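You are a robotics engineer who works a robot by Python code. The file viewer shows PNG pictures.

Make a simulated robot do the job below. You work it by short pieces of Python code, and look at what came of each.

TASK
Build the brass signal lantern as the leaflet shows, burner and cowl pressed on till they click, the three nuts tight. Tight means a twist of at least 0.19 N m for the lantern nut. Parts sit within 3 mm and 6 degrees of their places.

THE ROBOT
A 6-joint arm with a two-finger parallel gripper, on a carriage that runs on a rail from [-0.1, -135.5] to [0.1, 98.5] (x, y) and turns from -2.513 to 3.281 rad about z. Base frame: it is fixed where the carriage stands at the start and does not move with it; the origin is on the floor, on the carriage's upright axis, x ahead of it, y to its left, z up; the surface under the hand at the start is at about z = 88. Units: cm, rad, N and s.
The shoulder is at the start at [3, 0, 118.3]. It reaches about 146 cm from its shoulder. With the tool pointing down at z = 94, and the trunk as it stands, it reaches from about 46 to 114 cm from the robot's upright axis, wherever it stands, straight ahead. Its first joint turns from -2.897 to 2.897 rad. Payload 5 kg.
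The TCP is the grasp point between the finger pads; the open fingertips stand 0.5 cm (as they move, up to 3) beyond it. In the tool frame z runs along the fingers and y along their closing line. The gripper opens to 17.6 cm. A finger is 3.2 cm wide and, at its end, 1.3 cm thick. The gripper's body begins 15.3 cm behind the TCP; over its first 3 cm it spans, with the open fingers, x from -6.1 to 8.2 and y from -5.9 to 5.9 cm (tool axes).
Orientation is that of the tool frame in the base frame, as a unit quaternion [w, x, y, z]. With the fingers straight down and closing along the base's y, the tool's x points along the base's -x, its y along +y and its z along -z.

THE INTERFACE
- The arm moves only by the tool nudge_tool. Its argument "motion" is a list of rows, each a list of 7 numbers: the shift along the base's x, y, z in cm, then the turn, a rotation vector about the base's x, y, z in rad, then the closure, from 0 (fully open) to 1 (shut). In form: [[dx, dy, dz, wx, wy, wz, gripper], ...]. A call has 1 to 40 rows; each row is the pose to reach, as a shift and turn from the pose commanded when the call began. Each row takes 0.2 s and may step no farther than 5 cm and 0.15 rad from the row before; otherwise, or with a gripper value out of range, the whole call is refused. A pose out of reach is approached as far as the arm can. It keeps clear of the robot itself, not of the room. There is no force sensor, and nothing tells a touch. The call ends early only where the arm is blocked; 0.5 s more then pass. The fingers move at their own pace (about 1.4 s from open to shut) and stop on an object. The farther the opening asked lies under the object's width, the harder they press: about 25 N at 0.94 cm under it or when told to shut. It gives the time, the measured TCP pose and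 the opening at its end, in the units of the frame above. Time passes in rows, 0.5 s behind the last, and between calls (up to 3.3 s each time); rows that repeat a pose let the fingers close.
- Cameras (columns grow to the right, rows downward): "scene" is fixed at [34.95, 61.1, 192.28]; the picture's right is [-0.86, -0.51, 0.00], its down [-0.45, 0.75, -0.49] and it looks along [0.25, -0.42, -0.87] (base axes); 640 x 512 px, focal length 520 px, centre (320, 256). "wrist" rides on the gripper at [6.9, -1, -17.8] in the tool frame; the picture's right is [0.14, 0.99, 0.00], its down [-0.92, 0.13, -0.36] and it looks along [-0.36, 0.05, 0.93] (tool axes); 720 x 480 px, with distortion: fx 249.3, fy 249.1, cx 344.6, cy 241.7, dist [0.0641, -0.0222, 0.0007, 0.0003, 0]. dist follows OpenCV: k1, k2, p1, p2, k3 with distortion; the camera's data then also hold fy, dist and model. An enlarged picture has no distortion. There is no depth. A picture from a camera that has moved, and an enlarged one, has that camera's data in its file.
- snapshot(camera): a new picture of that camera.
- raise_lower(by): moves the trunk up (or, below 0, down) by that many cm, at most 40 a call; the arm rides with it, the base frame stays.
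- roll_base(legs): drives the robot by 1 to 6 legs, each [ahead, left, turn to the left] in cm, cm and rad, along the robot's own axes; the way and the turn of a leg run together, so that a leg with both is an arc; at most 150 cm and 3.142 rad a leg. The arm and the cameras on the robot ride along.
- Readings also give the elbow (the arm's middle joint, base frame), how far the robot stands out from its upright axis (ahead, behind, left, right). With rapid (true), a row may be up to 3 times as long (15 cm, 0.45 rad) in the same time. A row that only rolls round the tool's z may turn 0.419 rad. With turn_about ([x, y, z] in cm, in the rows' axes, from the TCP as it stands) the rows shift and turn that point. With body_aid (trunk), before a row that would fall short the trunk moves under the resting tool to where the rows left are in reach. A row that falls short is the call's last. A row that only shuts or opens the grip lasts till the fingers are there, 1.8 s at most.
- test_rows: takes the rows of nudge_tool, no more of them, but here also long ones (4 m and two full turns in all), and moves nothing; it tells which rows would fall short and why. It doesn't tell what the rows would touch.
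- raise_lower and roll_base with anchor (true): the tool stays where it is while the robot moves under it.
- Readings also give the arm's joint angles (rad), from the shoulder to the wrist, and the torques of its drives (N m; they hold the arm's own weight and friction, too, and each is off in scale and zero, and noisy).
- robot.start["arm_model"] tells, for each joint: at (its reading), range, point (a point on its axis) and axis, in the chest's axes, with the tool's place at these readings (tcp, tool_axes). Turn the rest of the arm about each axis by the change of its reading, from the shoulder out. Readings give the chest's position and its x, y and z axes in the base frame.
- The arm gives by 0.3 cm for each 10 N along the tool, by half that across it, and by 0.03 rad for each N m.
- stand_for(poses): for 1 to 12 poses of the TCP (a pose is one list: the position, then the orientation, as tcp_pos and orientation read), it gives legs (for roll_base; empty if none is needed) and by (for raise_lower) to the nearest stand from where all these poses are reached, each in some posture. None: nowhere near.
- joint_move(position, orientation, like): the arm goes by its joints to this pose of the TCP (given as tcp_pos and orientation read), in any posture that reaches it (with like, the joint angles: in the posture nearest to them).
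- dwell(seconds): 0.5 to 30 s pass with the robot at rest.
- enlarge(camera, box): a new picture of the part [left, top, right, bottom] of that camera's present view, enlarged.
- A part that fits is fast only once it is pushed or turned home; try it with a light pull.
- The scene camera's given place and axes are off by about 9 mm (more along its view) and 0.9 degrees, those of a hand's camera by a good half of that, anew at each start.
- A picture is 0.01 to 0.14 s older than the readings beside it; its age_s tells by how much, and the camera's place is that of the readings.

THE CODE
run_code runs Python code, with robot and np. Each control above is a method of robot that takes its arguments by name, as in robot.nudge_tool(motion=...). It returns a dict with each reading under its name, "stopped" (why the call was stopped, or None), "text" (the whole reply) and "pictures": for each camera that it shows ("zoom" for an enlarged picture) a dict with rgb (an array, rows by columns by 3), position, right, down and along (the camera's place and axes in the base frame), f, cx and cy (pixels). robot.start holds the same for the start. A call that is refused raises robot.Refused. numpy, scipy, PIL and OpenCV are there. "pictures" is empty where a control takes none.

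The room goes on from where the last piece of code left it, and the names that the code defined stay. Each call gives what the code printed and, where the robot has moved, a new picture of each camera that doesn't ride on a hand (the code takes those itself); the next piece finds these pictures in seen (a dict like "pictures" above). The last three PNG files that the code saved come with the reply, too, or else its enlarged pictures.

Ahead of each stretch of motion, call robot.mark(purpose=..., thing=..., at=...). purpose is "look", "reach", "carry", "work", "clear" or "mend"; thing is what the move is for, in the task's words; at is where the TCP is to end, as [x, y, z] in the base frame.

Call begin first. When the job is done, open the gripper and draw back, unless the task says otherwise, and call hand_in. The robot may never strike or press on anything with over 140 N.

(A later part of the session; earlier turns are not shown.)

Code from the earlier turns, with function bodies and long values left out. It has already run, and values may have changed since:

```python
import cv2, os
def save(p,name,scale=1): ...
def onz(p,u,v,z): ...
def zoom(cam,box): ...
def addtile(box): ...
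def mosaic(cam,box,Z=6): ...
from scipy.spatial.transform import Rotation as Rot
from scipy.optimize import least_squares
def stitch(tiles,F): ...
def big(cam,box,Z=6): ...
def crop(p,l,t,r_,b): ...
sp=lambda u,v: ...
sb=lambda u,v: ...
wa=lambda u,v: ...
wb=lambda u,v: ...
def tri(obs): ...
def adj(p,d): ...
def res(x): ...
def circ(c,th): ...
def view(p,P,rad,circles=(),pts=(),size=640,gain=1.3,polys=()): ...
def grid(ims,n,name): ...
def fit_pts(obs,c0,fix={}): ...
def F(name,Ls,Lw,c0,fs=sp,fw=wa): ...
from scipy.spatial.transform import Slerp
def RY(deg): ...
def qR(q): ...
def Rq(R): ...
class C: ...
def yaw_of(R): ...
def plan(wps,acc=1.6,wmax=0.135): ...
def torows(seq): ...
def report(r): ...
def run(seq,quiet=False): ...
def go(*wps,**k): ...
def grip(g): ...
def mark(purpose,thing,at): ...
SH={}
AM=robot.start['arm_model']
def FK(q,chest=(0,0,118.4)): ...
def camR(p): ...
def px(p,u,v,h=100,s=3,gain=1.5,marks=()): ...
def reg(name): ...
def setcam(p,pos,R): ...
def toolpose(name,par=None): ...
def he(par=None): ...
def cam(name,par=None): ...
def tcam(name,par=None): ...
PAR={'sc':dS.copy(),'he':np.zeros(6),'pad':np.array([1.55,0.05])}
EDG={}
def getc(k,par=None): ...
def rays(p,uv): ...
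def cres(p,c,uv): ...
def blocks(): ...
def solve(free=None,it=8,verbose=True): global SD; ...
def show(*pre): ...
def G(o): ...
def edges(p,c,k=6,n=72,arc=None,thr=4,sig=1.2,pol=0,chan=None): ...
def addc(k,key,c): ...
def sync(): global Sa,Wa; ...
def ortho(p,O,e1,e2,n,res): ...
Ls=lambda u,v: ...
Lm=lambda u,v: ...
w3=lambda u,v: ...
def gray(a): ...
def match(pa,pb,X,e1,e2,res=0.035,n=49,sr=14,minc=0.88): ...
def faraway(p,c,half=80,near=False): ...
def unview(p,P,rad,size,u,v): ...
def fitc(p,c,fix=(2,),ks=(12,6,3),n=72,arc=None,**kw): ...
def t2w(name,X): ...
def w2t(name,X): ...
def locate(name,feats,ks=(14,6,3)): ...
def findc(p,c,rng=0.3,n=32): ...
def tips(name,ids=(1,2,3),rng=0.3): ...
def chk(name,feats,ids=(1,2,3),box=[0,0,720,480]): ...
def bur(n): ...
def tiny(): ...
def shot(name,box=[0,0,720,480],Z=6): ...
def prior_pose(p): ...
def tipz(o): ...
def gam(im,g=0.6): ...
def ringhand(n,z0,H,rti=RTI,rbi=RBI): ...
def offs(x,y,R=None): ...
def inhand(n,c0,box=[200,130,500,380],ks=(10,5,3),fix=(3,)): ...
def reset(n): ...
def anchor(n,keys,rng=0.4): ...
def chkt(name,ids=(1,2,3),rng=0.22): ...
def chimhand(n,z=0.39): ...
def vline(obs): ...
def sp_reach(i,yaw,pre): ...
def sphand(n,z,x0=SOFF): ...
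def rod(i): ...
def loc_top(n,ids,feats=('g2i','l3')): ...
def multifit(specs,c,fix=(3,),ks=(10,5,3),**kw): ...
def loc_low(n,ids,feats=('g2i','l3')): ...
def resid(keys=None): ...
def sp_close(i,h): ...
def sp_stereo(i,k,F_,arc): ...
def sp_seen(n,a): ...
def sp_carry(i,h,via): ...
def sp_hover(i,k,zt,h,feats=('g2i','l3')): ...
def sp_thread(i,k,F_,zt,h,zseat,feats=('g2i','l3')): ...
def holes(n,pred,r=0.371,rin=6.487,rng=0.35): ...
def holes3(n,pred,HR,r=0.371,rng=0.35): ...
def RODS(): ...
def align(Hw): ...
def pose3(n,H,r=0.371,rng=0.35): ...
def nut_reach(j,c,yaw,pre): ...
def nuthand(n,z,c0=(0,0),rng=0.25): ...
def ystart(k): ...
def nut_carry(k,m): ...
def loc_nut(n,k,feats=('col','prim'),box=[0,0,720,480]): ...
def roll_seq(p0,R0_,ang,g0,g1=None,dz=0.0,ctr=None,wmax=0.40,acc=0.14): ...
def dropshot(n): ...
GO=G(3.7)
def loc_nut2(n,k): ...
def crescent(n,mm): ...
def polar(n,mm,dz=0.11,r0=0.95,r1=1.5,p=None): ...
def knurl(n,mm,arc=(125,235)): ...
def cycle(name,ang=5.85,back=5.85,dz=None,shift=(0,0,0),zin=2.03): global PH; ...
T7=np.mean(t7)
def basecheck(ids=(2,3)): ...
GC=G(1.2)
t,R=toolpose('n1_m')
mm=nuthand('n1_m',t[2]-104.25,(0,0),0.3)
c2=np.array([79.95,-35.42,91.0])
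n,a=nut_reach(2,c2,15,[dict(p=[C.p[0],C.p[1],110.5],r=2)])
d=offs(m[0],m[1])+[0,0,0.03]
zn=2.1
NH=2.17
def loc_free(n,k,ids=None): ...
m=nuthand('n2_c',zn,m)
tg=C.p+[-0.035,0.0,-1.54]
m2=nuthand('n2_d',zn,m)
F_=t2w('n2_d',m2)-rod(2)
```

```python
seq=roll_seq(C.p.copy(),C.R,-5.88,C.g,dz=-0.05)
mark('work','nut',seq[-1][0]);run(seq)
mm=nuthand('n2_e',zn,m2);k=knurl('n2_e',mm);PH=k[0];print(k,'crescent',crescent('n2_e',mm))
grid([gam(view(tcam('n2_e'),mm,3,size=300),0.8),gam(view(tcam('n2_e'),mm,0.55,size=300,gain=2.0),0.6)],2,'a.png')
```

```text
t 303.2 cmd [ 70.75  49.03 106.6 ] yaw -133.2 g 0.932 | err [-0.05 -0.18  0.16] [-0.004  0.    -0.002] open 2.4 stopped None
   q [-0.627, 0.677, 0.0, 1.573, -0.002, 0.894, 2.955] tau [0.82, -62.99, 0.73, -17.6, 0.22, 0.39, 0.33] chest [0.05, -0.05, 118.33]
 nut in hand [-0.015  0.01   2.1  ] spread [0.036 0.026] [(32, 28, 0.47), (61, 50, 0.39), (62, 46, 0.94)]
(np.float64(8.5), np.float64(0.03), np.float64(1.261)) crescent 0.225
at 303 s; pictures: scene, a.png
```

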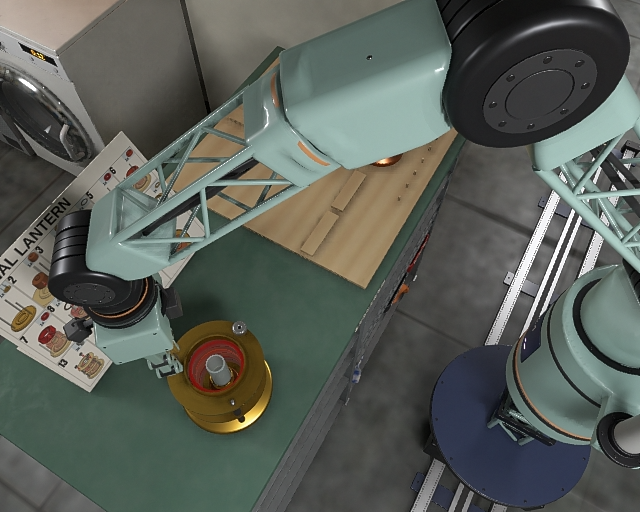

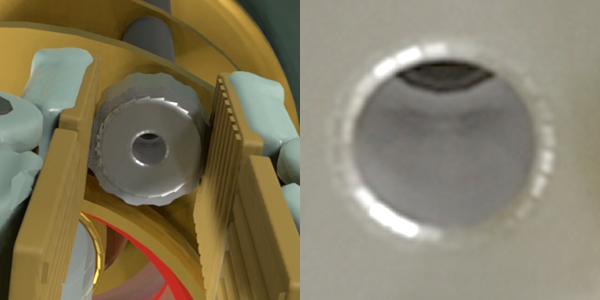

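```python
def cycle(name,ang=5.88,back=5.88,dz=None,shift=(0,0,0),zin=2.1):
    global PH
    dz=-0.1*ang/(2*np.pi) if dz is None else dz
    s1=roll_seq(C.p.copy(),C.R,back,GO);p1=s1[-1][0]+np.array(shift);R1=s1[-1][1]
    seq=[(C.p.copy(),C.R,GO)]+s1[:-1]+[(p1,R1,G(3.1)),(p1,R1,GC)]+roll_seq(p1,R1,-ang,GC,dz=dz)
    assert len(seq)<=40,len(seq)
    mark('work','nut',seq[-1][0]);r=run(seq)
    mm=nuthand(name,zin,(0,0),0.25);k=knurl(name,mm);exp=(PH+np.degrees(back))%30
    slip=(exp-k[0]+15)%30-15;PH=k[0];cr=crescent(name,mm)
    print('knurl',k[0],'expected',round(exp,1),'slip mod 30:',round(slip,1),'crescent',cr,'twist',round(r['joint torques'][6]-T7,2))
    cycle.im=[gam(view(tcam(name),mm,3,size=250),0.8),gam(view(tcam(name),mm,0.55,size=250,gain=2.0),0.6)]
    return cr,r
ims=[];prev=0.225
for i,nm in enumerate(('n2_f','n2_g','n2_h')):
    cr,r=cycle(nm,shift=(0,0,0.03 if i==0 else 0));ims+=cycle.im
    tau=r['joint torques']
    if cr<0.135 or abs(tau[0]-0.6)>4.5 or tau[6]-T7>0.2:break
grid(ims,6,'a.png')
```

```text
t 313.6 cmd [ 70.75  49.03 106.53] yaw -133.2 g 0.932 | err [-0.12 -0.14 -0.08] [-0.004 -0.002 -0.   ] open 2.62 stopped None
   q [-0.627, 0.679, 0.0, 1.578, -0.005, 0.887, 2.955] tau [3.24, -71.11, 1.19, -20.95, -0.37, 0.31, 0.49] chest [0.07, -0.03, 118.33]
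 nut in hand [-0.058  0.016  2.1  ] spread [0.037 0.017] [(32, 32, 0.33), (71, 63, 0.53), (57, 48, 0.59)]
knurl 15.6 expected 15.4 slip mod 30: -0.2 crescent 0.19 twist -0.0
t 323.6 cmd [ 70.75  49.03 106.44] yaw -133.2 g 0.932 | err [ 0.05 -0.08  0.09] [ 0.     0.    -0.005] open 2.41 stopped None
   q [-0.627, 0.677, 0.0, 1.578, 0.0, 0.885, 2.957] tau [1.07, -68.41, 0.68, -17.86, 0.31, 1.46, 0.52] chest [0.08, -0.04, 118.33]
 nut in hand [-0.067  0.008  2.1  ] spread [0.039 0.02 ] [(32, 29, 0.43), (65, 50, 0.59), (62, 45, 0.92)]
knurl 22.9 expected 22.5 slip mod 30: -0.4 crescent 0.16 twist 0.03
t 333.4 cmd [ 70.75  49.03 106.35] yaw -133.2 g 0.932 | err [ 0.03 -0.1   0.16] [-0.001  0.002  0.001] open 2.6 stopped None
   q [-0.627, 0.679, 0.0, 1.576, -0.002, 0.888, 2.95] tau [1.37, -66.58, 1.9, -19.02, 0.23, 0.46, 0.46] chest [0.06, -0.05, 118.33]
 nut in hand [-0.007  0.007  2.1  ] spread [0.04  0.028] [(32, 27, 0.43), (64, 50, 0.54), (58, 46, 0.76)]
knurl 29.9 expected 29.8 slip mod 30: -0.1 crescent 0.13 twist -0.03
at 333 s; pictures: scene, a.png
```

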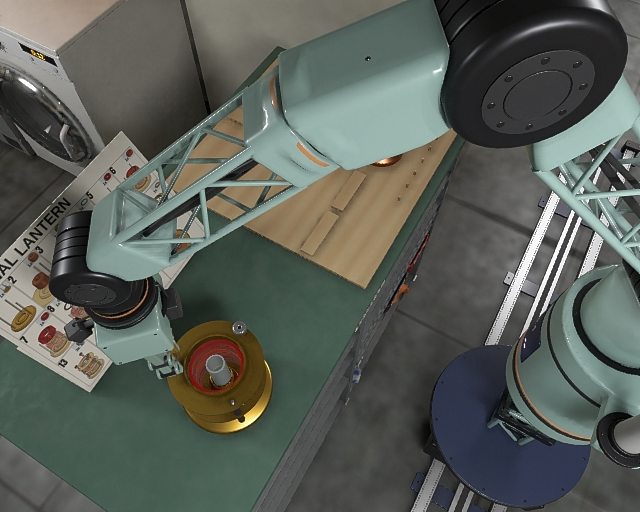

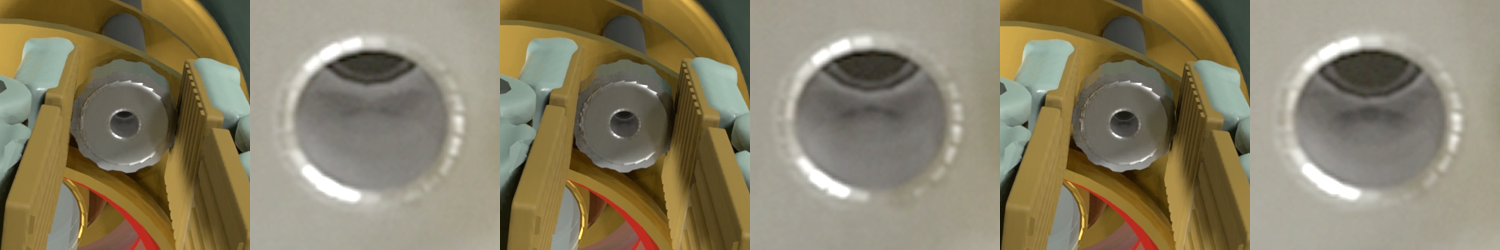

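```python
cr,r=cycle('n2_i',ang=4.0,back=5.4,dz=-0.04,shift=(0,0,0.03),zin=2.15)
grid(cycle.im,2,'a.png')
```

```text
t 341.7 cmd [ 70.75  49.03 106.34] yaw -53.0 g 0.932 | err [ 0.02 -0.11  0.13] [ 0.     0.    -0.002] open 2.47 stopped None
   q [-0.627, 0.679, 0.0, 1.578, 0.0, 0.885, 1.552] tau [1.18, -67.15, 1.14, -19.6, 0.11, 0.81, 0.38] chest [0.05, -0.05, 118.33]
 nut in hand [-0.03  -0.016  2.15 ] spread [0.029 0.002] [(32, 32, 0.51), (67, 62, 0.51), (60, 47, 0.46)]
knurl 27.3 expected 9.3 slip mod 30: 12.0 crescent 0.095 twist -0.11
at 342 s; pictures: scene, a.png
```

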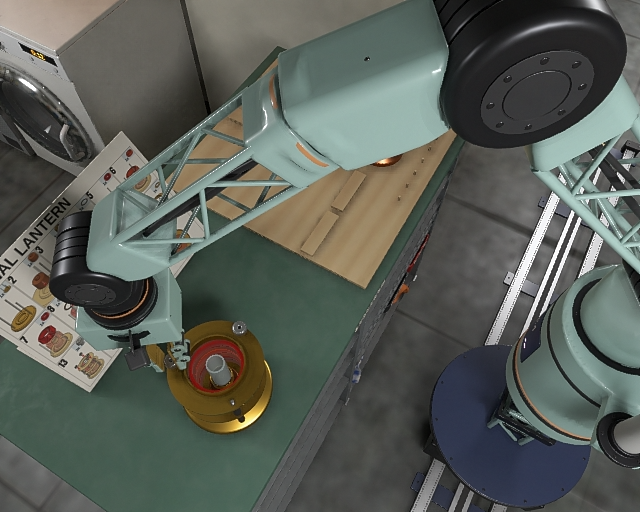

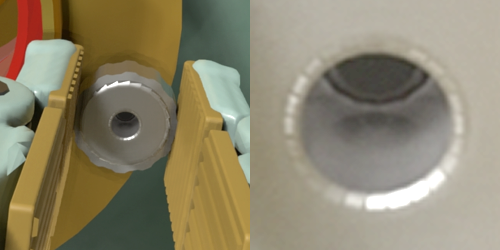

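```python
def twist(name,ang,zin=2.15):
    global PH
    seq=roll_seq(C.p.copy(),C.R,-ang,C.g,wmax=0.2,acc=0.1)
    mark('work','nut',C.p);r=run(seq)
    mm=nuthand(name,zin,(0,0),0.25);k=knurl(name,mm)
    print('knurl',k[0],'if the nut stood still',round((PH-np.degrees(ang))%30,1),'if it turned along',PH,'crescent',crescent(name,mm),'twist',round(r['joint torques'][6]-T7,2));PH=k[0]
    return r
r=twist('n2_j',0.96);ps=basecheck((3,));tiny()
```

```text
t 343.8 cmd [ 70.75  49.03 106.34] yaw -108.0 g 0.932 | err [ 0.03 -0.12  0.12] [-0.003  0.     0.007] open 2.47 stopped None
   q [-0.627, 0.679, 0.0, 1.576, 0.0, 0.888, 2.501] tau [1.01, -64.2, 1.42, -17.9, 0.47, 0.56, 0.81] chest [0.05, -0.05, 118.33]
 nut in hand [-0.037 -0.011  2.15 ] spread [0.03  0.007] [(32, 32, 0.18), (71, 65, 0.64), (68, 62, 0.71)]
knurl 2.6 if the nut stood still 2.3 if it turned along 27.3 crescent 0.105 twist 0.32
rod 3 [0.015 0.012] 1.61 (32, 30, 0.29)
col [0.002 0.035] (72, 69, 0.15)
prim [0.009 0.034] (65, 63, 0.22)
cht [0.008 0.023] (72, 72, 0.08)
at 344 s; pictures: scene, z.png
```

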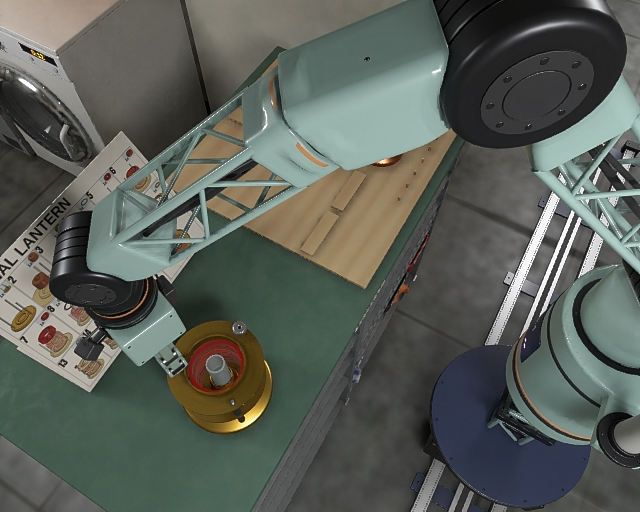

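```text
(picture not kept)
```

```python
def reframe(p,O,Rn):
    q=dict(p);q['position']=Rn.inv().apply(p['position']-O)
    for k in('right','down','along'):q[k]=Rn.inv().apply(p[k])
    return q
def nutR(az,pitch=0.):
    """z: from stem to top ; the stem points to azimuth az"""
    a=np.array([np.cos(az)*np.cos(pitch),np.sin(az)*np.cos(pitch),np.sin(pitch)]);z=-a;y=np.cross(z,[0,0,1.]);y/=np.linalg.norm(y);return Rot.from_matrix(np.stack([np.cross(y,z),y,z],1))
NC=[[0,0,0.0,0.38],[0,0,0.06,0.74],[0,0,1.11,1.275],[0,0,2.06,1.275]]
def fitnut(ps,x0,ks=(10,6,4),fixp=False):
    x=np.array(x0,float)
    for k in ks:
        E=[]
        for p in ps:
            q=reframe(p,x[:3],nutR(x[3],x[4]));az=np.degrees(np.arctan2(q['position'][1],q['position'][0]))
            for c,arc in((NC[0],None),(NC[1],[(az+100,az+260)]),(NC[2],[(az-85,az+85)]),(NC[3],[(az-85,az+85)])):
                e=edges(q,c,k,48,arc,thr=6)
                if len(e):E.append((p,c,e))
        f=lambda x:np.concatenate([cres(reframe(p,x[:3],nutR(x[3],x[4])),c,e) for p,c,e in E]+[[x[4]/(0.002 if fixp else 0.05)]])
        s=least_squares(f,x,loss='cauchy',f_scale=1.5);x=s.x
    print('stem end',x[:3],'az',np.degrees(x[3]).round(1),'pitch',np.degrees(x[4]).round(1),'res',np.median(np.abs(s.fun)).round(2));return x
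PS=[cam(s) for s in('S0','w0','sp0_a')]
xn=fitnut(PS,[*PAR['P:nutL'],np.radians(95),0]);xn=fitnut(PS,xn,(4,3))
grid([gam(view(reframe(p,xn[:3],nutR(xn[3],xn[4])),[0,0,1],2.4,NC,size=450,gain=1.4),0.8) for p in PS],3,'a.png')
def IK(p,R,q0,chest=(0,0,118.33)):
    fr=[0,1,3,4,5,6]
    def f(x):
        q=np.zeros(7);q[fr]=x;pp,RR=FK(q,chest);return np.r_[pp-p,(RR*R.inv()).as_rotvec()*30]
    s=least_squares(f,np.array(q0)[fr]);q=np.zeros(7);q[fr]=s.x;return q,np.abs(s.fun).max()
def RH_(beta,tilt=90):
    """tool z towards azimuth beta, tool x up"""
    b=np.radians(beta);return Rot.from_rotvec(np.radians(tilt)*np.array([np.sin(b),-np.cos(b),0]))*RY(beta+180)
print(RH_(-30).as_matrix())
print(AM['range'])
for beta in(-40,-20,0,20):
    q=np.array([0.6,0.65,0,2.0,0,0.5,-2.3]);Ra=RY(np.degrees(xn[3]));pa=np.array([66,-44,100.]);pb=rod(3)+[0,0,3]-RH_(beta).apply([0,0,2]);out=[]
    sl=Slerp([0,1],Rot.concatenate([Ra,RH_(beta)]))
    for u in np.linspace(0,1,31):
        q,e=IK(pa+(pb-pa)*u+[0,0,14*np.sin(np.pi*u)],sl(u),q);out.append(q)
    out=np.array(out);print(beta,'end',q.round(2),round(e,3),'min',out.min(0).round(2),'max',out.max(0).round(2),'max step',np.abs(np.diff(out,axis=0)).max(0).round(2))
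```

```text
stem end [ 65.976 -42.4    89.109] az 108.9 pitch -1.6 res 1.09
stem end [ 65.97  -42.399  89.106] az 109.1 pitch -1.8 res 1.08
[[ 0.    -0.5    0.866]
 [-0.    -0.866 -0.5  ]
 [ 1.    -0.    -0.   ]]
[[-2.86234, 2.86234], [-1.46608, 2.05949], [0.0, 0.0], [0.03491, 2.56563], [-2.86234, 2.86234], [-2.00713, 2.00713], [-3.00197, 3.00197]]
-40 end [-1.2   1.01  0.    1.79 -1.26  1.68 -0.32] 0.0 min [-1.2   0.23  0.    1.79 -1.32  0.38 -2.51] max [ 0.61  1.01  0.    2.38  0.    1.68 -0.25] max step [0.09 0.06 0.   0.08 0.16 0.07 0.21]
-20 end [-1.23  0.95  0.    2.08 -1.56  1.57 -0.11] 0.0 min [-1.23  0.19  0.    1.79 -1.65  0.27 -2.51] max [ 0.61  0.95  0.    2.5   0.    1.57 -0.04] max step [0.09 0.06 0.   0.08 0.24 0.08 0.27]
0 end [-1.19  0.93  0.    2.34 -1.95  1.62  0.12] 0.0 min [-1.19  0.15  0.    1.79 -2.1   0.14 -2.51] max [0.61 0.93 0.   2.64 0.   1.62 0.2 ] max step [0.09 0.06 0.   0.09 0.47 0.09 0.49]
20 end [-1.04  0.96  0.    2.55  0.73 -1.85 -2.9 ] 0.0 min [-1.04  0.13  0.    1.79  0.   -1.85 -2.9 ] max [ 0.61  0.96  0.    2.78  0.74  0.69 -2.51] max step [0.09 0.07 0.   0.09 0.14 0.12 0.13]
at 344 s; pictures: a.png
```

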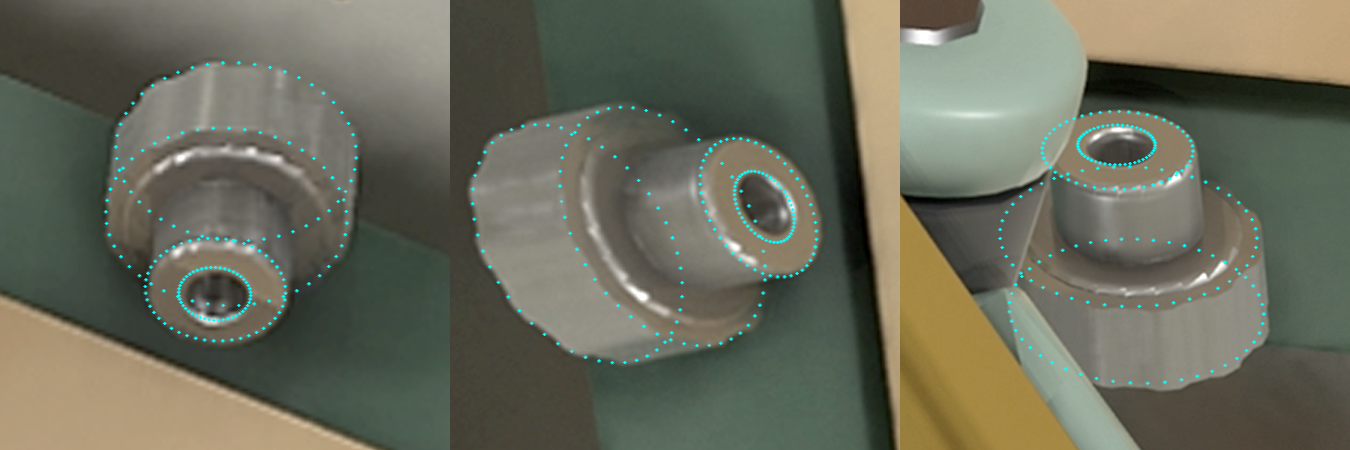

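```python
print('knob on the white counter',tri([(cam('w1'),w3(1491,874)),(cam('w2'),w3(1531,900)),(cam('w3'),w3(1429,752))]))
print('its corner',tri([(cam('w2'),w3(1484,893)),(cam('w3'),w3(1376,770))]))
print('table corner',onz(cam('w3'),*w3(1493,637),87.95))
ims=[]
for s in('w0','w1','w3'):
    p=cam(s);im=ortho(p,np.array([30,60,0.]),np.array([0,-1.,0]),np.array([-1.,0,0]),520,0.3).copy()
    for (x,y) in((28,68),(43,58),(20,55),(0,0)):cv2.circle(im,(int(259.5-(y-60)/0.3),int(259.5-(x-30)/0.3)),33,(255,0,255),1)
    ims.append(gam(im,0.7))
grid(ims,3,'a.png')
```

```text
knob on the white counter (array([ 40.88 , 181.495,  10.462]), [np.float64(0.04277723168114215), np.float64(0.05588013690245853), np.float64(0.0724046718631147)])
its corner (array([ 47.088, 195.807,  -3.895]), [np.float64(1.6515501560502732), np.float64(1.6515501560502834)])
table corner [48.282 74.056 87.95 ]
at 344 s; pictures: a.png
```

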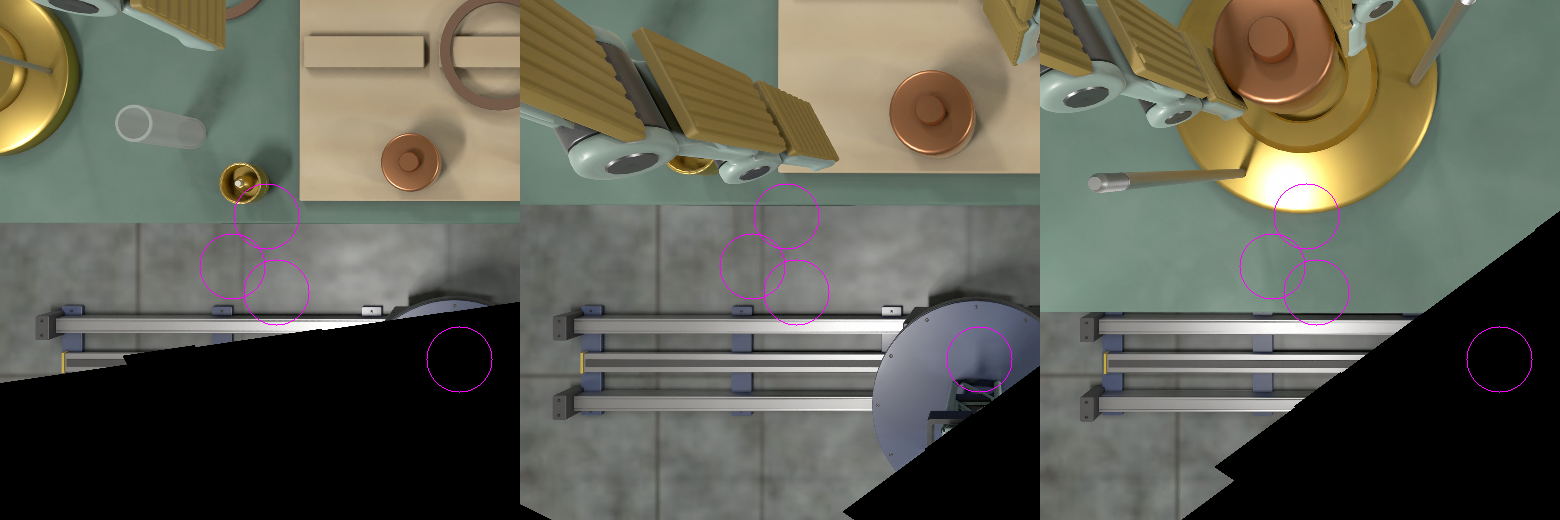

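```python
mark('clear','nut',C.p)
grip(GO)
az=xn[3];a_=np.array([np.cos(az),np.sin(az),0]);yN=np.degrees(az)
kc=xn[:3]-1.6*a_
tg=np.r_[(kc-0.85*a_)[:2]+[0,0.14],94.3]
seq=plan([dict(p=[C.p[0],C.p[1],110.5],r=2),dict(p=[68.5,0,110.5],r=10,yaw=0),dict(p=[tg[0],tg[1],105],r=6,g=G(3.8),yaw=yN),dict(p=tg,v=2.5)])
print(len(seq),robot.test_rows(motion=torows(seq))['text'])
mark('reach','nut',tg);run(seq)
shot('n3_a');reg('n3_a')
xa=fitnut([cam('n3_a')],xn,(14,8,4),fixp=True) if False else None
p=cam('n3_a')
grid([gam(view(reframe(p,xn[:3],nutR(xn[3],xn[4])),[0,0,1],5,NC,size=800,gain=1.4),0.8)],1,'a.png')
```

```text
t 344.6 cmd [ 70.75  49.03 106.34] yaw -108.0 g 0.790 | err [ 0.02 -0.1   0.05] [-0.001  0.002  0.   ] open 3.69 stopped None
   q [-0.627, 0.681, 0.0, 1.576, 0.0, 0.887, 2.512] tau [0.92, -67.33, 0.95, -18.6, 0.27, 0.38, 0.4] chest [0.06, -0.05, 118.33]
36 every row is in reach
t 352.3 cmd [ 66.77 -44.57  94.3 ] yaw 109.1 g 0.784 | err [-0.08 -0.18  0.09] [-0.002  0.004 -0.002] open 3.69 stopped None
   q [0.611, 0.735, 0.0, 1.791, -0.007, 0.618, -2.505] tau [0.93, -65.32, 1.08, -15.34, 0.24, 0.35, 0.61] chest [0.05, -0.05, 118.33]
at 352 s; pictures: scene, a.png
```

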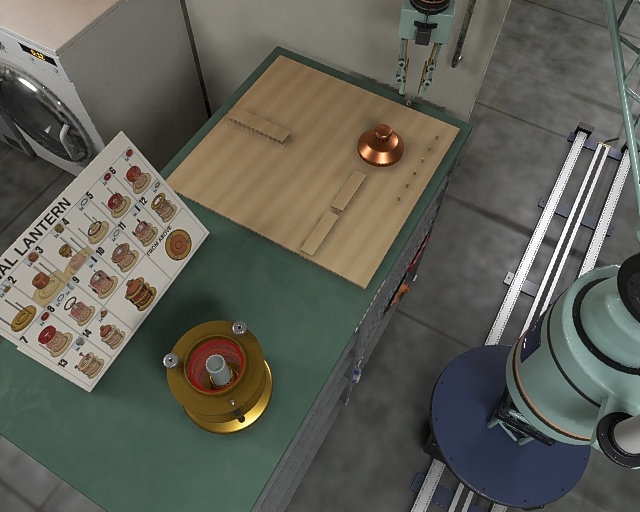

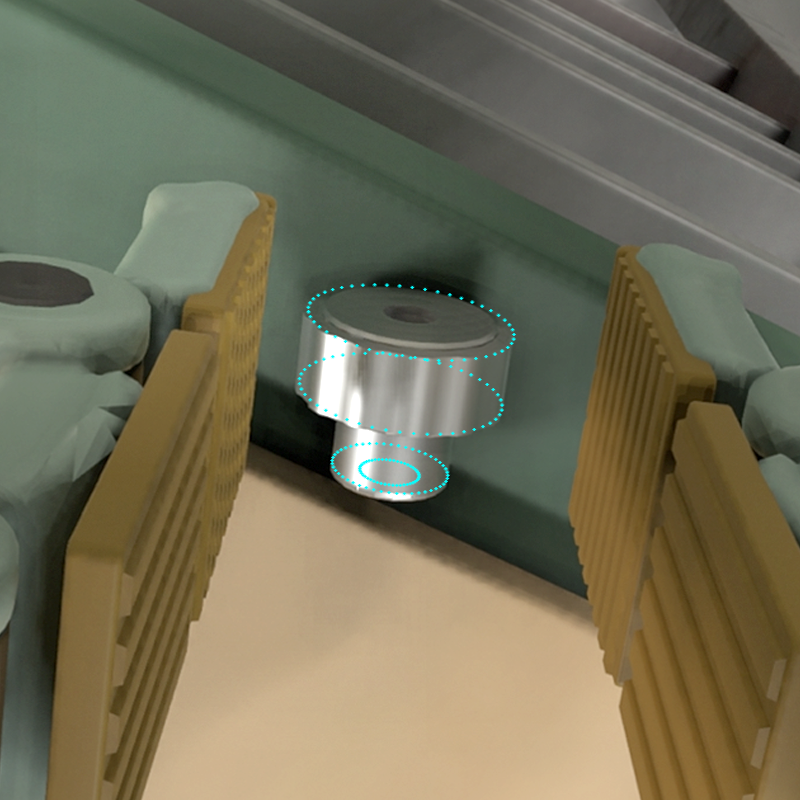

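```python
NT=[[0,0,2.19,0.38],[0,0,2.15,1.10],[0,0,2.06,1.275],[0,0,1.11,1.275],[0,0,0.06,0.74]]
def nut_edges(p,O,Rn,k):
    q=reframe(p,O,Rn);az=np.degrees(np.arctan2(q['position'][1],q['position'][0]));E=[]
    for c,arc in zip(NT,(None,None,None,[(az-85,az+85)],[(az-80,az+80)])):
        e=edges(q,c,k,48,arc,thr=6)
        if len(e):E.append((p,c,e))
    return E
x=np.array([xn[0],xn[1],xn[3]]);p=cam('n3_a')
for k in(8,5,3):
    E=nut_edges(p,np.r_[x[:2],89.15],nutR(x[2]),k)
    s=least_squares(lambda x:np.concatenate([cres(reframe(p,np.r_[x[:2],89.15],nutR(x[2])),c,e) for p,c,e in E]),x,loss='cauchy',f_scale=1.2);x=s.x
print(x[:2],np.degrees(x[2]),np.median(np.abs(s.fun)))
a_=np.array([np.cos(x[2]),np.sin(x[2]),0]);kc=np.r_[x[:2],89.15]-1.6*a_;yN=np.degrees(x[2])
want=kc-0.85*a_;t,Rt=toolpose('n3_a');print('want',want,'tool',t,'-cmd',t-C.p)
polys=[]
for b in(-1,1):
    Q=np.array([[xx,b*yy,0] for xx,yy in((1.6,1.87),(1.6,3.2),(-1.6,3.2),(-1.6,1.87),(1.6,1.87))])
    W=want+RY(yN).apply(Q);W[:,2]=88.83;polys.append(W);print('max y of finger',W[:,1].max())
print('board edge',[onz(p,*unview(reframe(p,xn[:3],nutR(xn[3],xn[4])),[0,0,1],5,800,u,v),88.83) for u,v in((300,470),(570,592))])
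grid([gam(view(reframe(p,np.r_[x[:2],89.15],nutR(x[2])),[0,0,1],2.4,NT,size=500,gain=1.4),0.8),gam(view(p,kc,5,polys=polys,size=500),0.8)],2,'a.png')
```

```text
[ 65.951 -42.366] 108.92587650792605 1.2038963651723396
want [ 66.746 -44.684  89.15 ] tool [ 66.633 -44.735  94.445] -cmd [-0.139 -0.161  0.145]
max y of finger -42.13211972412852
max y of finger -43.77654718038156
board edge [array([ 66.951, -41.797,  88.83 ]), array([ 63.023, -41.843,  88.83 ])]
at 352 s; pictures: a.png
```

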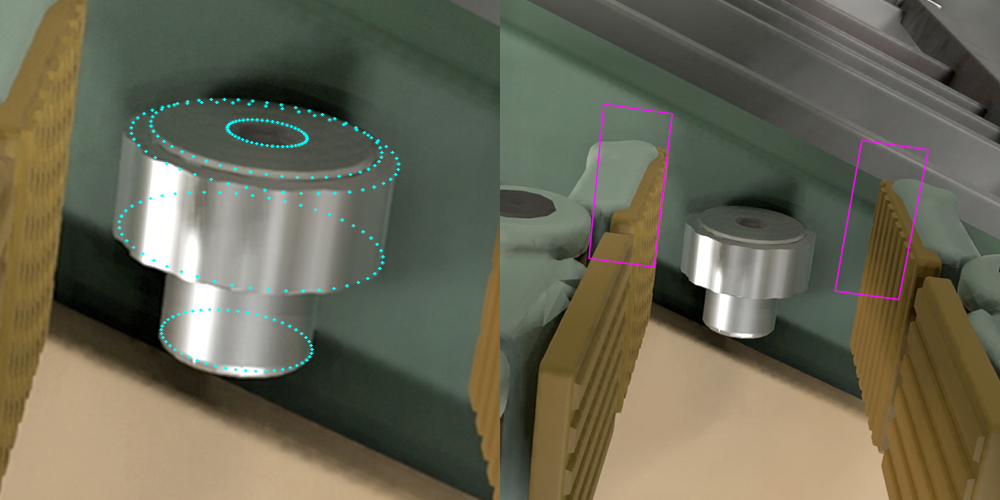

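```python
import inspect
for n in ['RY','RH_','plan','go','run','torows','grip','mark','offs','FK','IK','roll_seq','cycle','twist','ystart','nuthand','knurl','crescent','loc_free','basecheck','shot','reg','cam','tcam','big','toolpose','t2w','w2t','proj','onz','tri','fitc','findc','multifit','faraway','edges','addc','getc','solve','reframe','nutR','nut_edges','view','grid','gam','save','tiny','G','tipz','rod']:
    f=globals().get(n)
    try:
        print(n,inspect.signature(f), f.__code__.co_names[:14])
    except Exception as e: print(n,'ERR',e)
print(C.p,C.g,yaw_of(C.R),GO,GC,want,kc,a_,yN)
print({k:v for k,v in C.last.items() if k not in('text','pictures')})
tiny()
```

```text
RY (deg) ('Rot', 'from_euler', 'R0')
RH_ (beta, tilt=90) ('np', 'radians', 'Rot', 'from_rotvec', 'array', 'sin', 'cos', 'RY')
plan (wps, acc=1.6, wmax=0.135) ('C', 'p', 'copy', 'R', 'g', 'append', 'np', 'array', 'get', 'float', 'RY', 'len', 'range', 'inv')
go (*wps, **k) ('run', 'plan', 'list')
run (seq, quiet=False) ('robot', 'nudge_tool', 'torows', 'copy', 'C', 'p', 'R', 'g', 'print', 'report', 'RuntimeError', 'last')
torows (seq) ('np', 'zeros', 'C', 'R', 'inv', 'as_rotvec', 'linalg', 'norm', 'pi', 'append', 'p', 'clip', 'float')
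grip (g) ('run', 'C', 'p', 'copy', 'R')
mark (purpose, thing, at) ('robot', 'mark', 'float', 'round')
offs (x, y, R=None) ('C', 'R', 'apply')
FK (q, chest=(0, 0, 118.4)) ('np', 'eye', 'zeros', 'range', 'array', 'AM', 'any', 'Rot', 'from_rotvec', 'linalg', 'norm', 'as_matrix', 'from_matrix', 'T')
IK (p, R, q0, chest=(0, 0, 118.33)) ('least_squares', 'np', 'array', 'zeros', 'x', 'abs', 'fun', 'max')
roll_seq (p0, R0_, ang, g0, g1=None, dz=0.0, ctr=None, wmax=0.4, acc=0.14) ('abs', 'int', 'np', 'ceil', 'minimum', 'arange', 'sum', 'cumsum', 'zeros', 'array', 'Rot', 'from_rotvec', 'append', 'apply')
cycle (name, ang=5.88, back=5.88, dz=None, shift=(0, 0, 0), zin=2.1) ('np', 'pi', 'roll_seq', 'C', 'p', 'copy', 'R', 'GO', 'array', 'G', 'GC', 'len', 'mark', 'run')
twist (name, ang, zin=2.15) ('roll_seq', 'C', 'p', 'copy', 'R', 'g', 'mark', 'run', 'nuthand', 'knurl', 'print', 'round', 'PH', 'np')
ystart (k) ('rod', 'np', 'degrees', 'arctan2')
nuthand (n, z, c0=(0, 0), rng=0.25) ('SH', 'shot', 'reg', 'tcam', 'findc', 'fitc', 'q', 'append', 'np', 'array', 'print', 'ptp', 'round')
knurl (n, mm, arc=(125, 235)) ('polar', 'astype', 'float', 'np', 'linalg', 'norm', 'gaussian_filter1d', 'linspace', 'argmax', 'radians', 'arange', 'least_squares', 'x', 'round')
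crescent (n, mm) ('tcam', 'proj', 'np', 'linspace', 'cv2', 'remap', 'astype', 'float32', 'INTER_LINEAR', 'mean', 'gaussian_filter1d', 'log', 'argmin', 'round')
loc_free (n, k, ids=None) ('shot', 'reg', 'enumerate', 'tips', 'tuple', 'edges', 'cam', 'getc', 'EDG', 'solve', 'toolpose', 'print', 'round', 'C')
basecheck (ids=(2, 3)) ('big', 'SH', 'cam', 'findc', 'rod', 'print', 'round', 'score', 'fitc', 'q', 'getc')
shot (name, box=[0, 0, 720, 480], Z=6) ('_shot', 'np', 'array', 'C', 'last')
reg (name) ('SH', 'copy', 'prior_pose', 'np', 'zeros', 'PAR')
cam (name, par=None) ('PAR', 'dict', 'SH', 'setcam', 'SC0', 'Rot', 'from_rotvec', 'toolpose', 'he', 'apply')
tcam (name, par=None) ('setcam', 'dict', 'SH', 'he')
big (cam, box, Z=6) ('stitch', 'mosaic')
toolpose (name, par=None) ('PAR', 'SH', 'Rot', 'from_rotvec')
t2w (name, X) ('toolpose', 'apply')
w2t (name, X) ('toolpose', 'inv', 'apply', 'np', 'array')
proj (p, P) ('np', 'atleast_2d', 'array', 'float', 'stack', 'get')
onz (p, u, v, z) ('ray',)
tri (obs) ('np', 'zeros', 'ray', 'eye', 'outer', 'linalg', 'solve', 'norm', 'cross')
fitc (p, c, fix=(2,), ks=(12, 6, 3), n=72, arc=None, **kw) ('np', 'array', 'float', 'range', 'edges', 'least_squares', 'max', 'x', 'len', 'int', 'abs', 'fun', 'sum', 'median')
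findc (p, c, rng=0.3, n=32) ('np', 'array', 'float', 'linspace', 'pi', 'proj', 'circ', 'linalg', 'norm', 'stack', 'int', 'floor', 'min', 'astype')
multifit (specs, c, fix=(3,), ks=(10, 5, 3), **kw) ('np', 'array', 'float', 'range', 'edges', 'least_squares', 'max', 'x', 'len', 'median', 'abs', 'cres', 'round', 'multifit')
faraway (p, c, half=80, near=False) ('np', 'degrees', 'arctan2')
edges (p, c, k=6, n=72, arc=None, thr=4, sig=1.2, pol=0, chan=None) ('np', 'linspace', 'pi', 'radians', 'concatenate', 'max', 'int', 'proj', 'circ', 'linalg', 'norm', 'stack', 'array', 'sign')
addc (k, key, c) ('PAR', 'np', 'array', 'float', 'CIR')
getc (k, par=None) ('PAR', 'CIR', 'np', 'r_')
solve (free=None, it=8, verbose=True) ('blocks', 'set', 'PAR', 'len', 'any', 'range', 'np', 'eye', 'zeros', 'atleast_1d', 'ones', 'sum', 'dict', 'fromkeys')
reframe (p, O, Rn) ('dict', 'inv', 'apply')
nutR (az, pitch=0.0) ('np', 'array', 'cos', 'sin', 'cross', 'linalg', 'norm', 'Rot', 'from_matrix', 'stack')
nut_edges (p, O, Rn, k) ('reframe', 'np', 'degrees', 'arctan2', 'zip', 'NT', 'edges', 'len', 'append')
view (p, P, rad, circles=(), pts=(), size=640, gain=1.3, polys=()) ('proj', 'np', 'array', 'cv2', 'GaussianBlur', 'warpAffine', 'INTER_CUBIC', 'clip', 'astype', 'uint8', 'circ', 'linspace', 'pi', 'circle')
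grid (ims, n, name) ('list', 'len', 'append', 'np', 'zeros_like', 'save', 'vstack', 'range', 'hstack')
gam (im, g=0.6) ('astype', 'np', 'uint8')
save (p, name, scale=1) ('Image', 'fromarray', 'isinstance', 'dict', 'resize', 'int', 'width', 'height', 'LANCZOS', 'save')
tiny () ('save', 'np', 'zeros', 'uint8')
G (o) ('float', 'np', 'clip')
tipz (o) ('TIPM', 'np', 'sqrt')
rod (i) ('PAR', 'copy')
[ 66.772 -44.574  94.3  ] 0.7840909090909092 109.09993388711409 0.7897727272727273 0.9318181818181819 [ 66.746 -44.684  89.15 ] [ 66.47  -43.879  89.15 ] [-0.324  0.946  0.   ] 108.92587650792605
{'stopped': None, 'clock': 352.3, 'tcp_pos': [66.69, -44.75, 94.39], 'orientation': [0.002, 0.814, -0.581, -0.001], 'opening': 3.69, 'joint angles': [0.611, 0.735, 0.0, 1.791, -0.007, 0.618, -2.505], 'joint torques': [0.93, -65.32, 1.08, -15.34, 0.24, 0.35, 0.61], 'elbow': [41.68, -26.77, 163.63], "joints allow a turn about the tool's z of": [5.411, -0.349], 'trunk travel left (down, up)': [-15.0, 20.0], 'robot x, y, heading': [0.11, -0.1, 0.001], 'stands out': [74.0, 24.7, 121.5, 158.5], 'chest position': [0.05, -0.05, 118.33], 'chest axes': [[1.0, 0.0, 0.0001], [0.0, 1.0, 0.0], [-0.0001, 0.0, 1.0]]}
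at 352 s; pictures: z.png
```

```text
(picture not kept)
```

```python
r=robot.snapshot(camera='wrist'); save(r['pictures']['wrist'],'w.png',1.5)
r=robot.snapshot(camera='scene'); save(r['pictures']['scene'],'s.png',1.6)
p=cam('n3_a'); print(SH['n3_a'].keys())
print(NT)
print(toolpose('n3_a'))
v=view(p,kc,3.5,size=800)
save(gam(v),'v.png')
```

```text
dict_keys(['position', 'right', 'down', 'along', 'f', 'cx', 'cy', 'rgb', 'tcp', 'q', 'open', 'cmd', 'j', 'chest', 'pos0', 'prior'])
[[0, 0, 2.19, 0.38], [0, 0, 2.15, 1.1], [0, 0, 2.06, 1.275], [0, 0, 1.11, 1.275], [0, 0, 0.06, 0.74]]
(array([ 66.633, -44.735,  94.445]), Rotation.from_matrix(array([[ 0.323, -0.946, -0.004],
                            [-0.946, -0.323, -0.003],
                            [ 0.002,  0.004, -1.   ]])))
at 352 s; pictures: w.png, s.png, v.png
```

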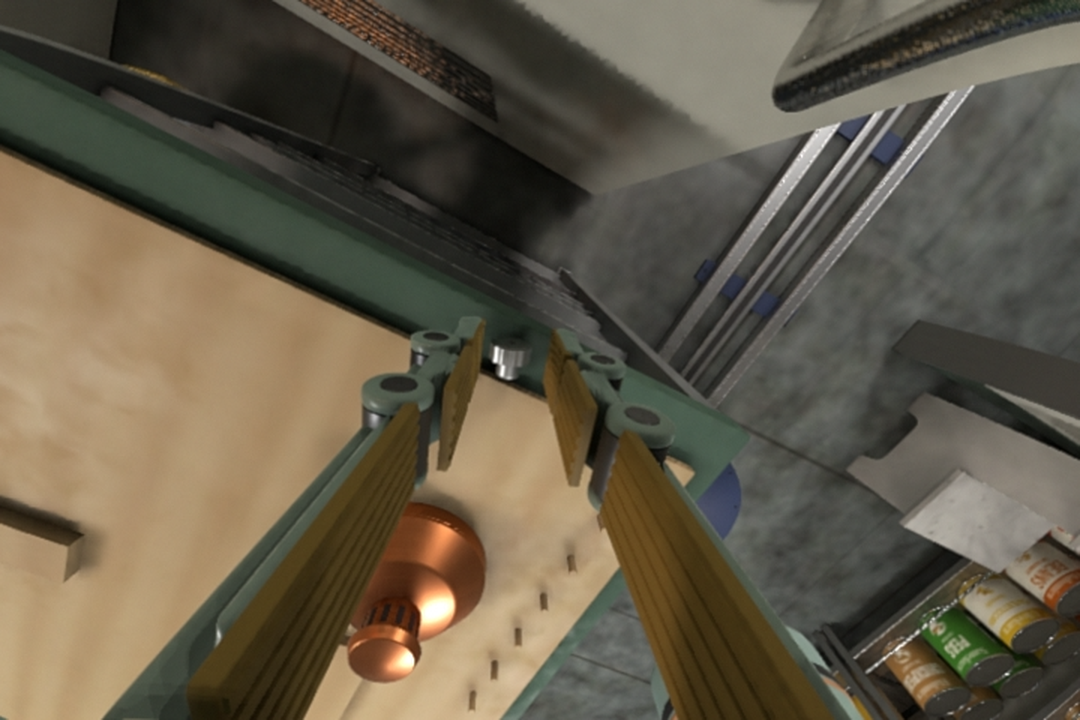

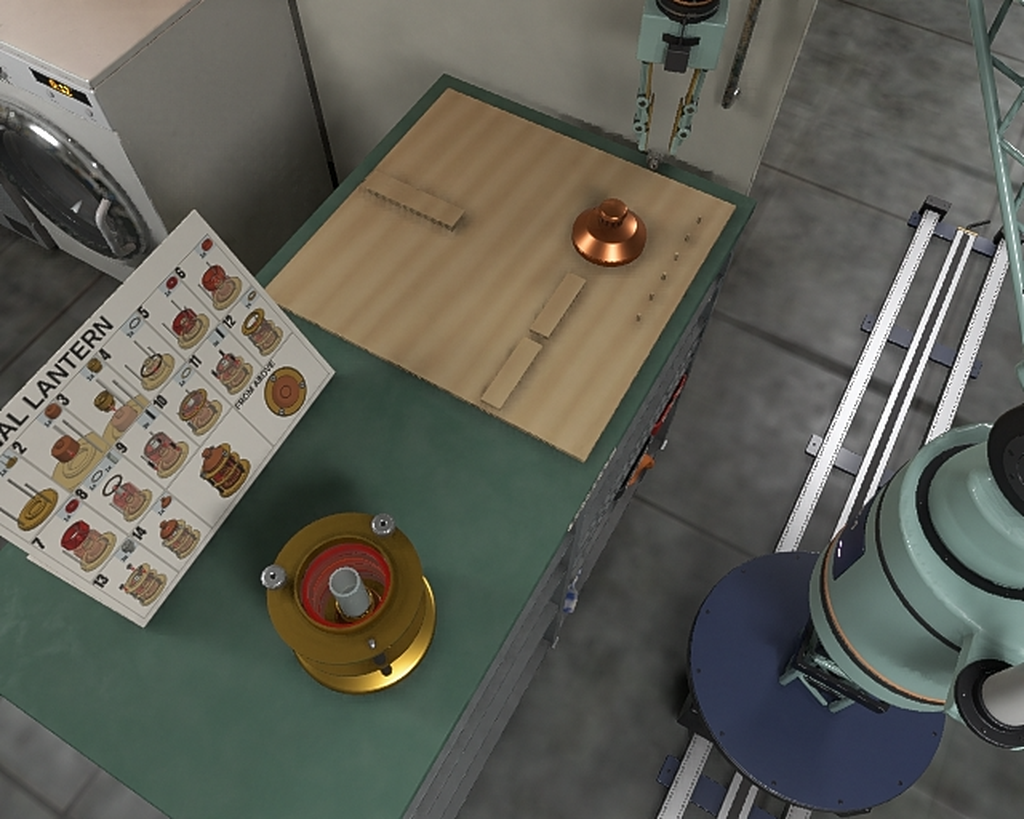

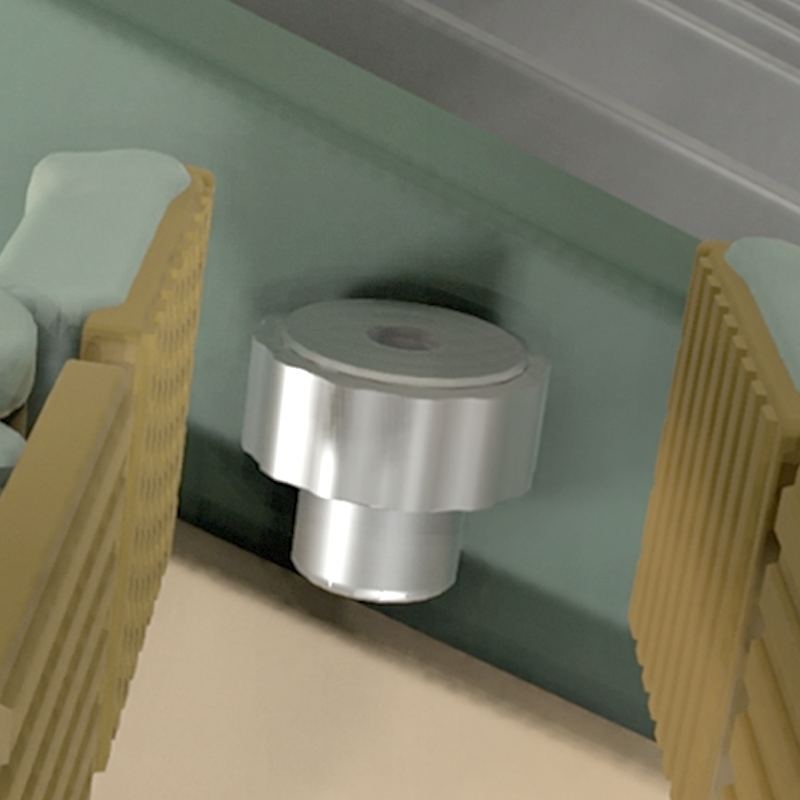

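```python
print(tipz(3.69),tipz(2.5))
tgt=np.array([66.772+0.113,-44.574+0.04,91.1])
mark('reach','third nut',tgt)
go(dict(p=tgt,yaw=108.0,g=C.g,v=1.2))
shot('n3_b',[240,140,480,340]); reg('n3_b')
print(C.last['tcp_pos'],C.last['joint torques'])
p=tcam('n3_b')
save(gam(view(p,[-0.85,0,2.0],4,size=800)),'v.png')
SH['S6']=big('scene',[380,70,440,130],6); save(gam(SH['S6']['rgb']),'s.png',2)
```

```text
2.950510380570986 2.8930896166453337
t 353.5 cmd [ 66.89 -44.53  91.1 ] yaw 108.0 g 0.784 | err [-0.09 -0.22  0.07] [0.001 0.004 0.001] open 3.69 stopped None
   q [0.611, 0.775, 0.0, 1.792, 0.0, 0.578, -2.498] tau [0.52, -66.42, 1.21, -13.85, 0.26, 0.38, 0.54] chest [0.05, -0.04, 118.33]
[66.8, -44.75, 91.17] [0.52, -66.42, 1.21, -13.85, 0.26, 0.38, 0.54]
at 353 s; pictures: scene, v.png, s.png
```

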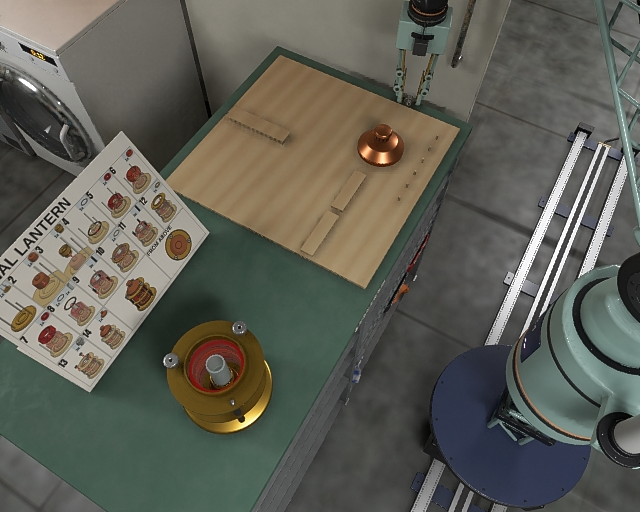

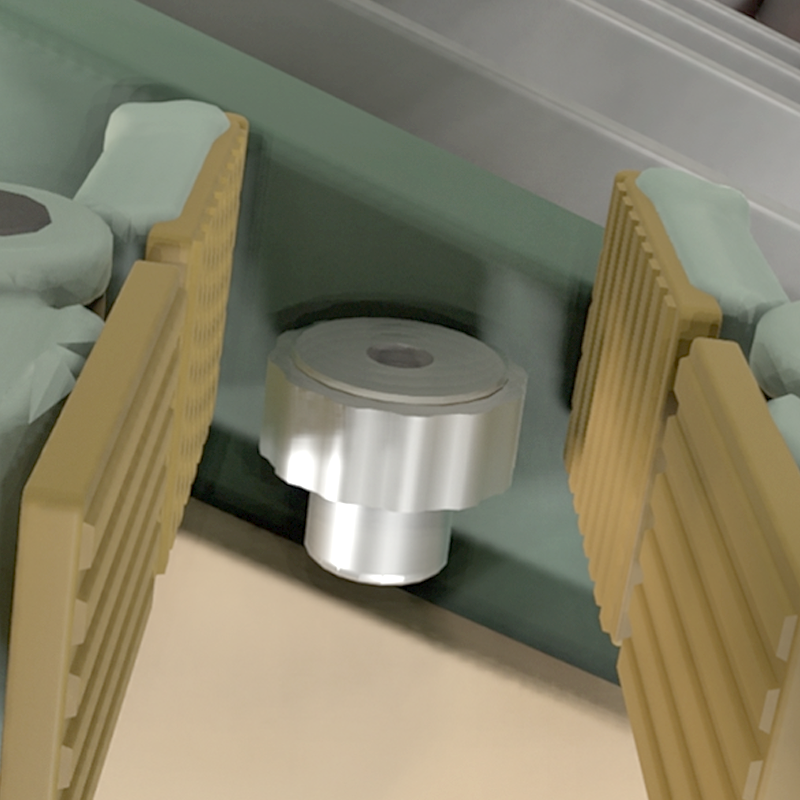

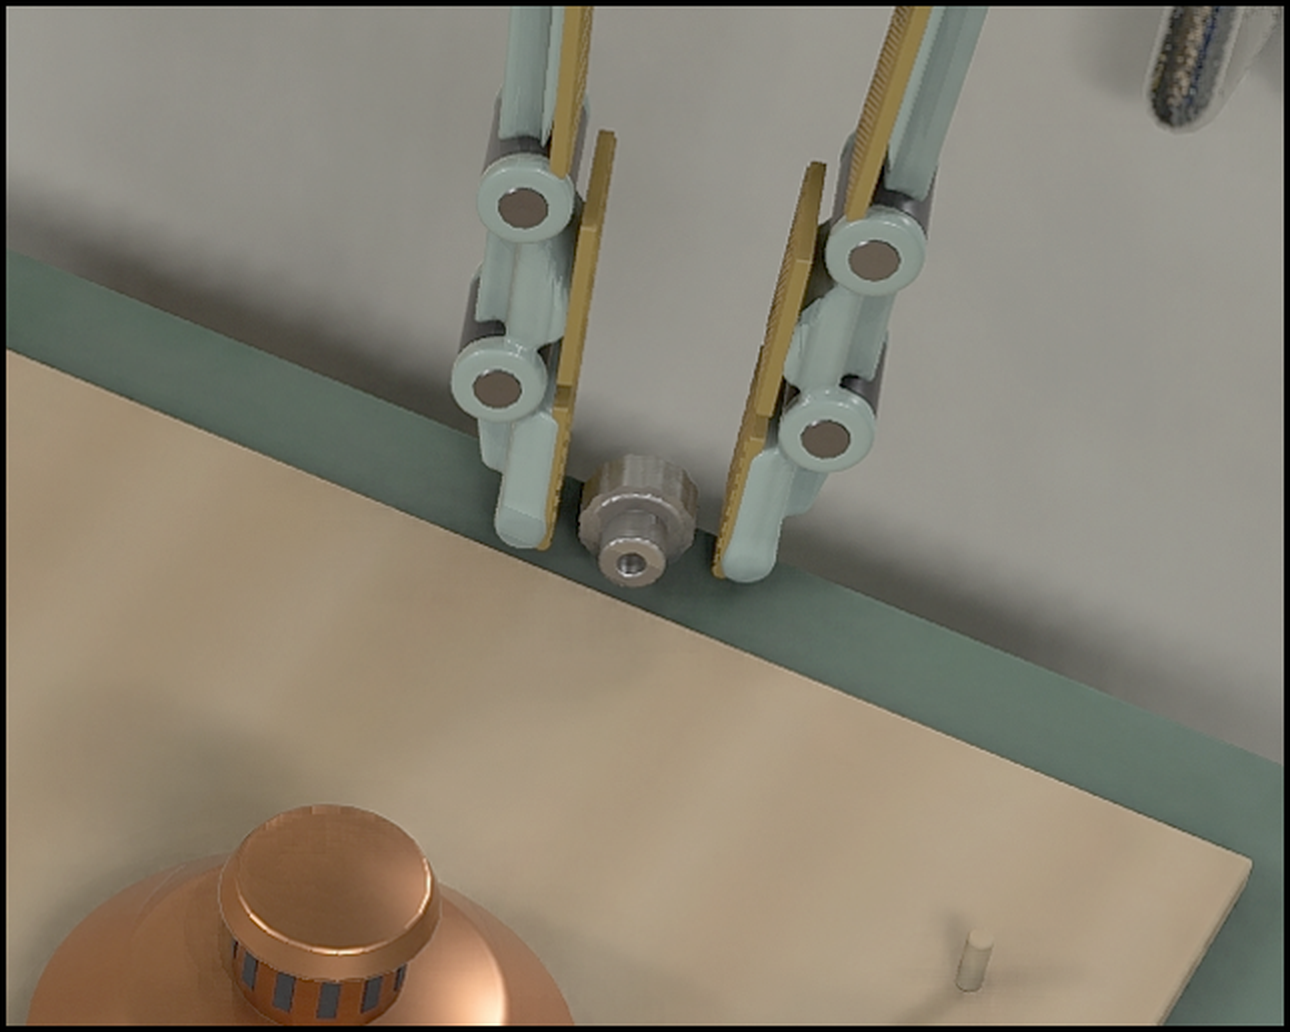

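```python
mark('reach','third nut',C.p)
grip(GC)
shot('n3_c',[240,140,480,340]); reg('n3_c')
p=tcam('n3_c')
def nutfit_tool(n,O0,ax0,free=(0,1,2,3,4),ks=(12,6,3),verbose=True):
    # O = stem end centre in tool frame; ax = direction stem->top
    p=tcam(n)
    def frame(x):
        ax=np.array([1.0,x[3],x[4]]); ax/=np.linalg.norm(ax)
        e1=np.cross([0,1,0],ax); e1/=np.linalg.norm(e1); e2=np.cross(ax,e1)
        return Rot.from_matrix(np.stack([e1,e2,ax],1))
    return p,frame
p,frame=nutfit_tool('n3_c',None,None)
x=np.array([-2.45,0,2.0,0,0])
pr=reframe(p,x[:3],frame(x))
save(gam(view(pr,[0,0,1.2],3,circles=NT,size=800)),'v.png')
save(gam(view(pr,[0,0,1.2],3,size=800)),'v2.png')
SH['S6']=big('scene',[380,70,440,130],6); save(gam(SH['S6']['rgb']),'s.png',2)
```

```text
t 354.2 cmd [ 66.89 -44.53  91.1 ] yaw 108.0 g 0.932 | err [-0.08 -0.17  0.1 ] [0.001 0.004 0.001] open 2.39 stopped None
   q [0.611, 0.777, 0.0, 1.792, -0.002, 0.574, -2.498] tau [0.58, -66.29, 1.3, -14.14, 0.12, 0.44, 0.47] chest [0.06, -0.05, 118.33]
at 354 s; pictures: scene, v.png, v2.png, s.png
```

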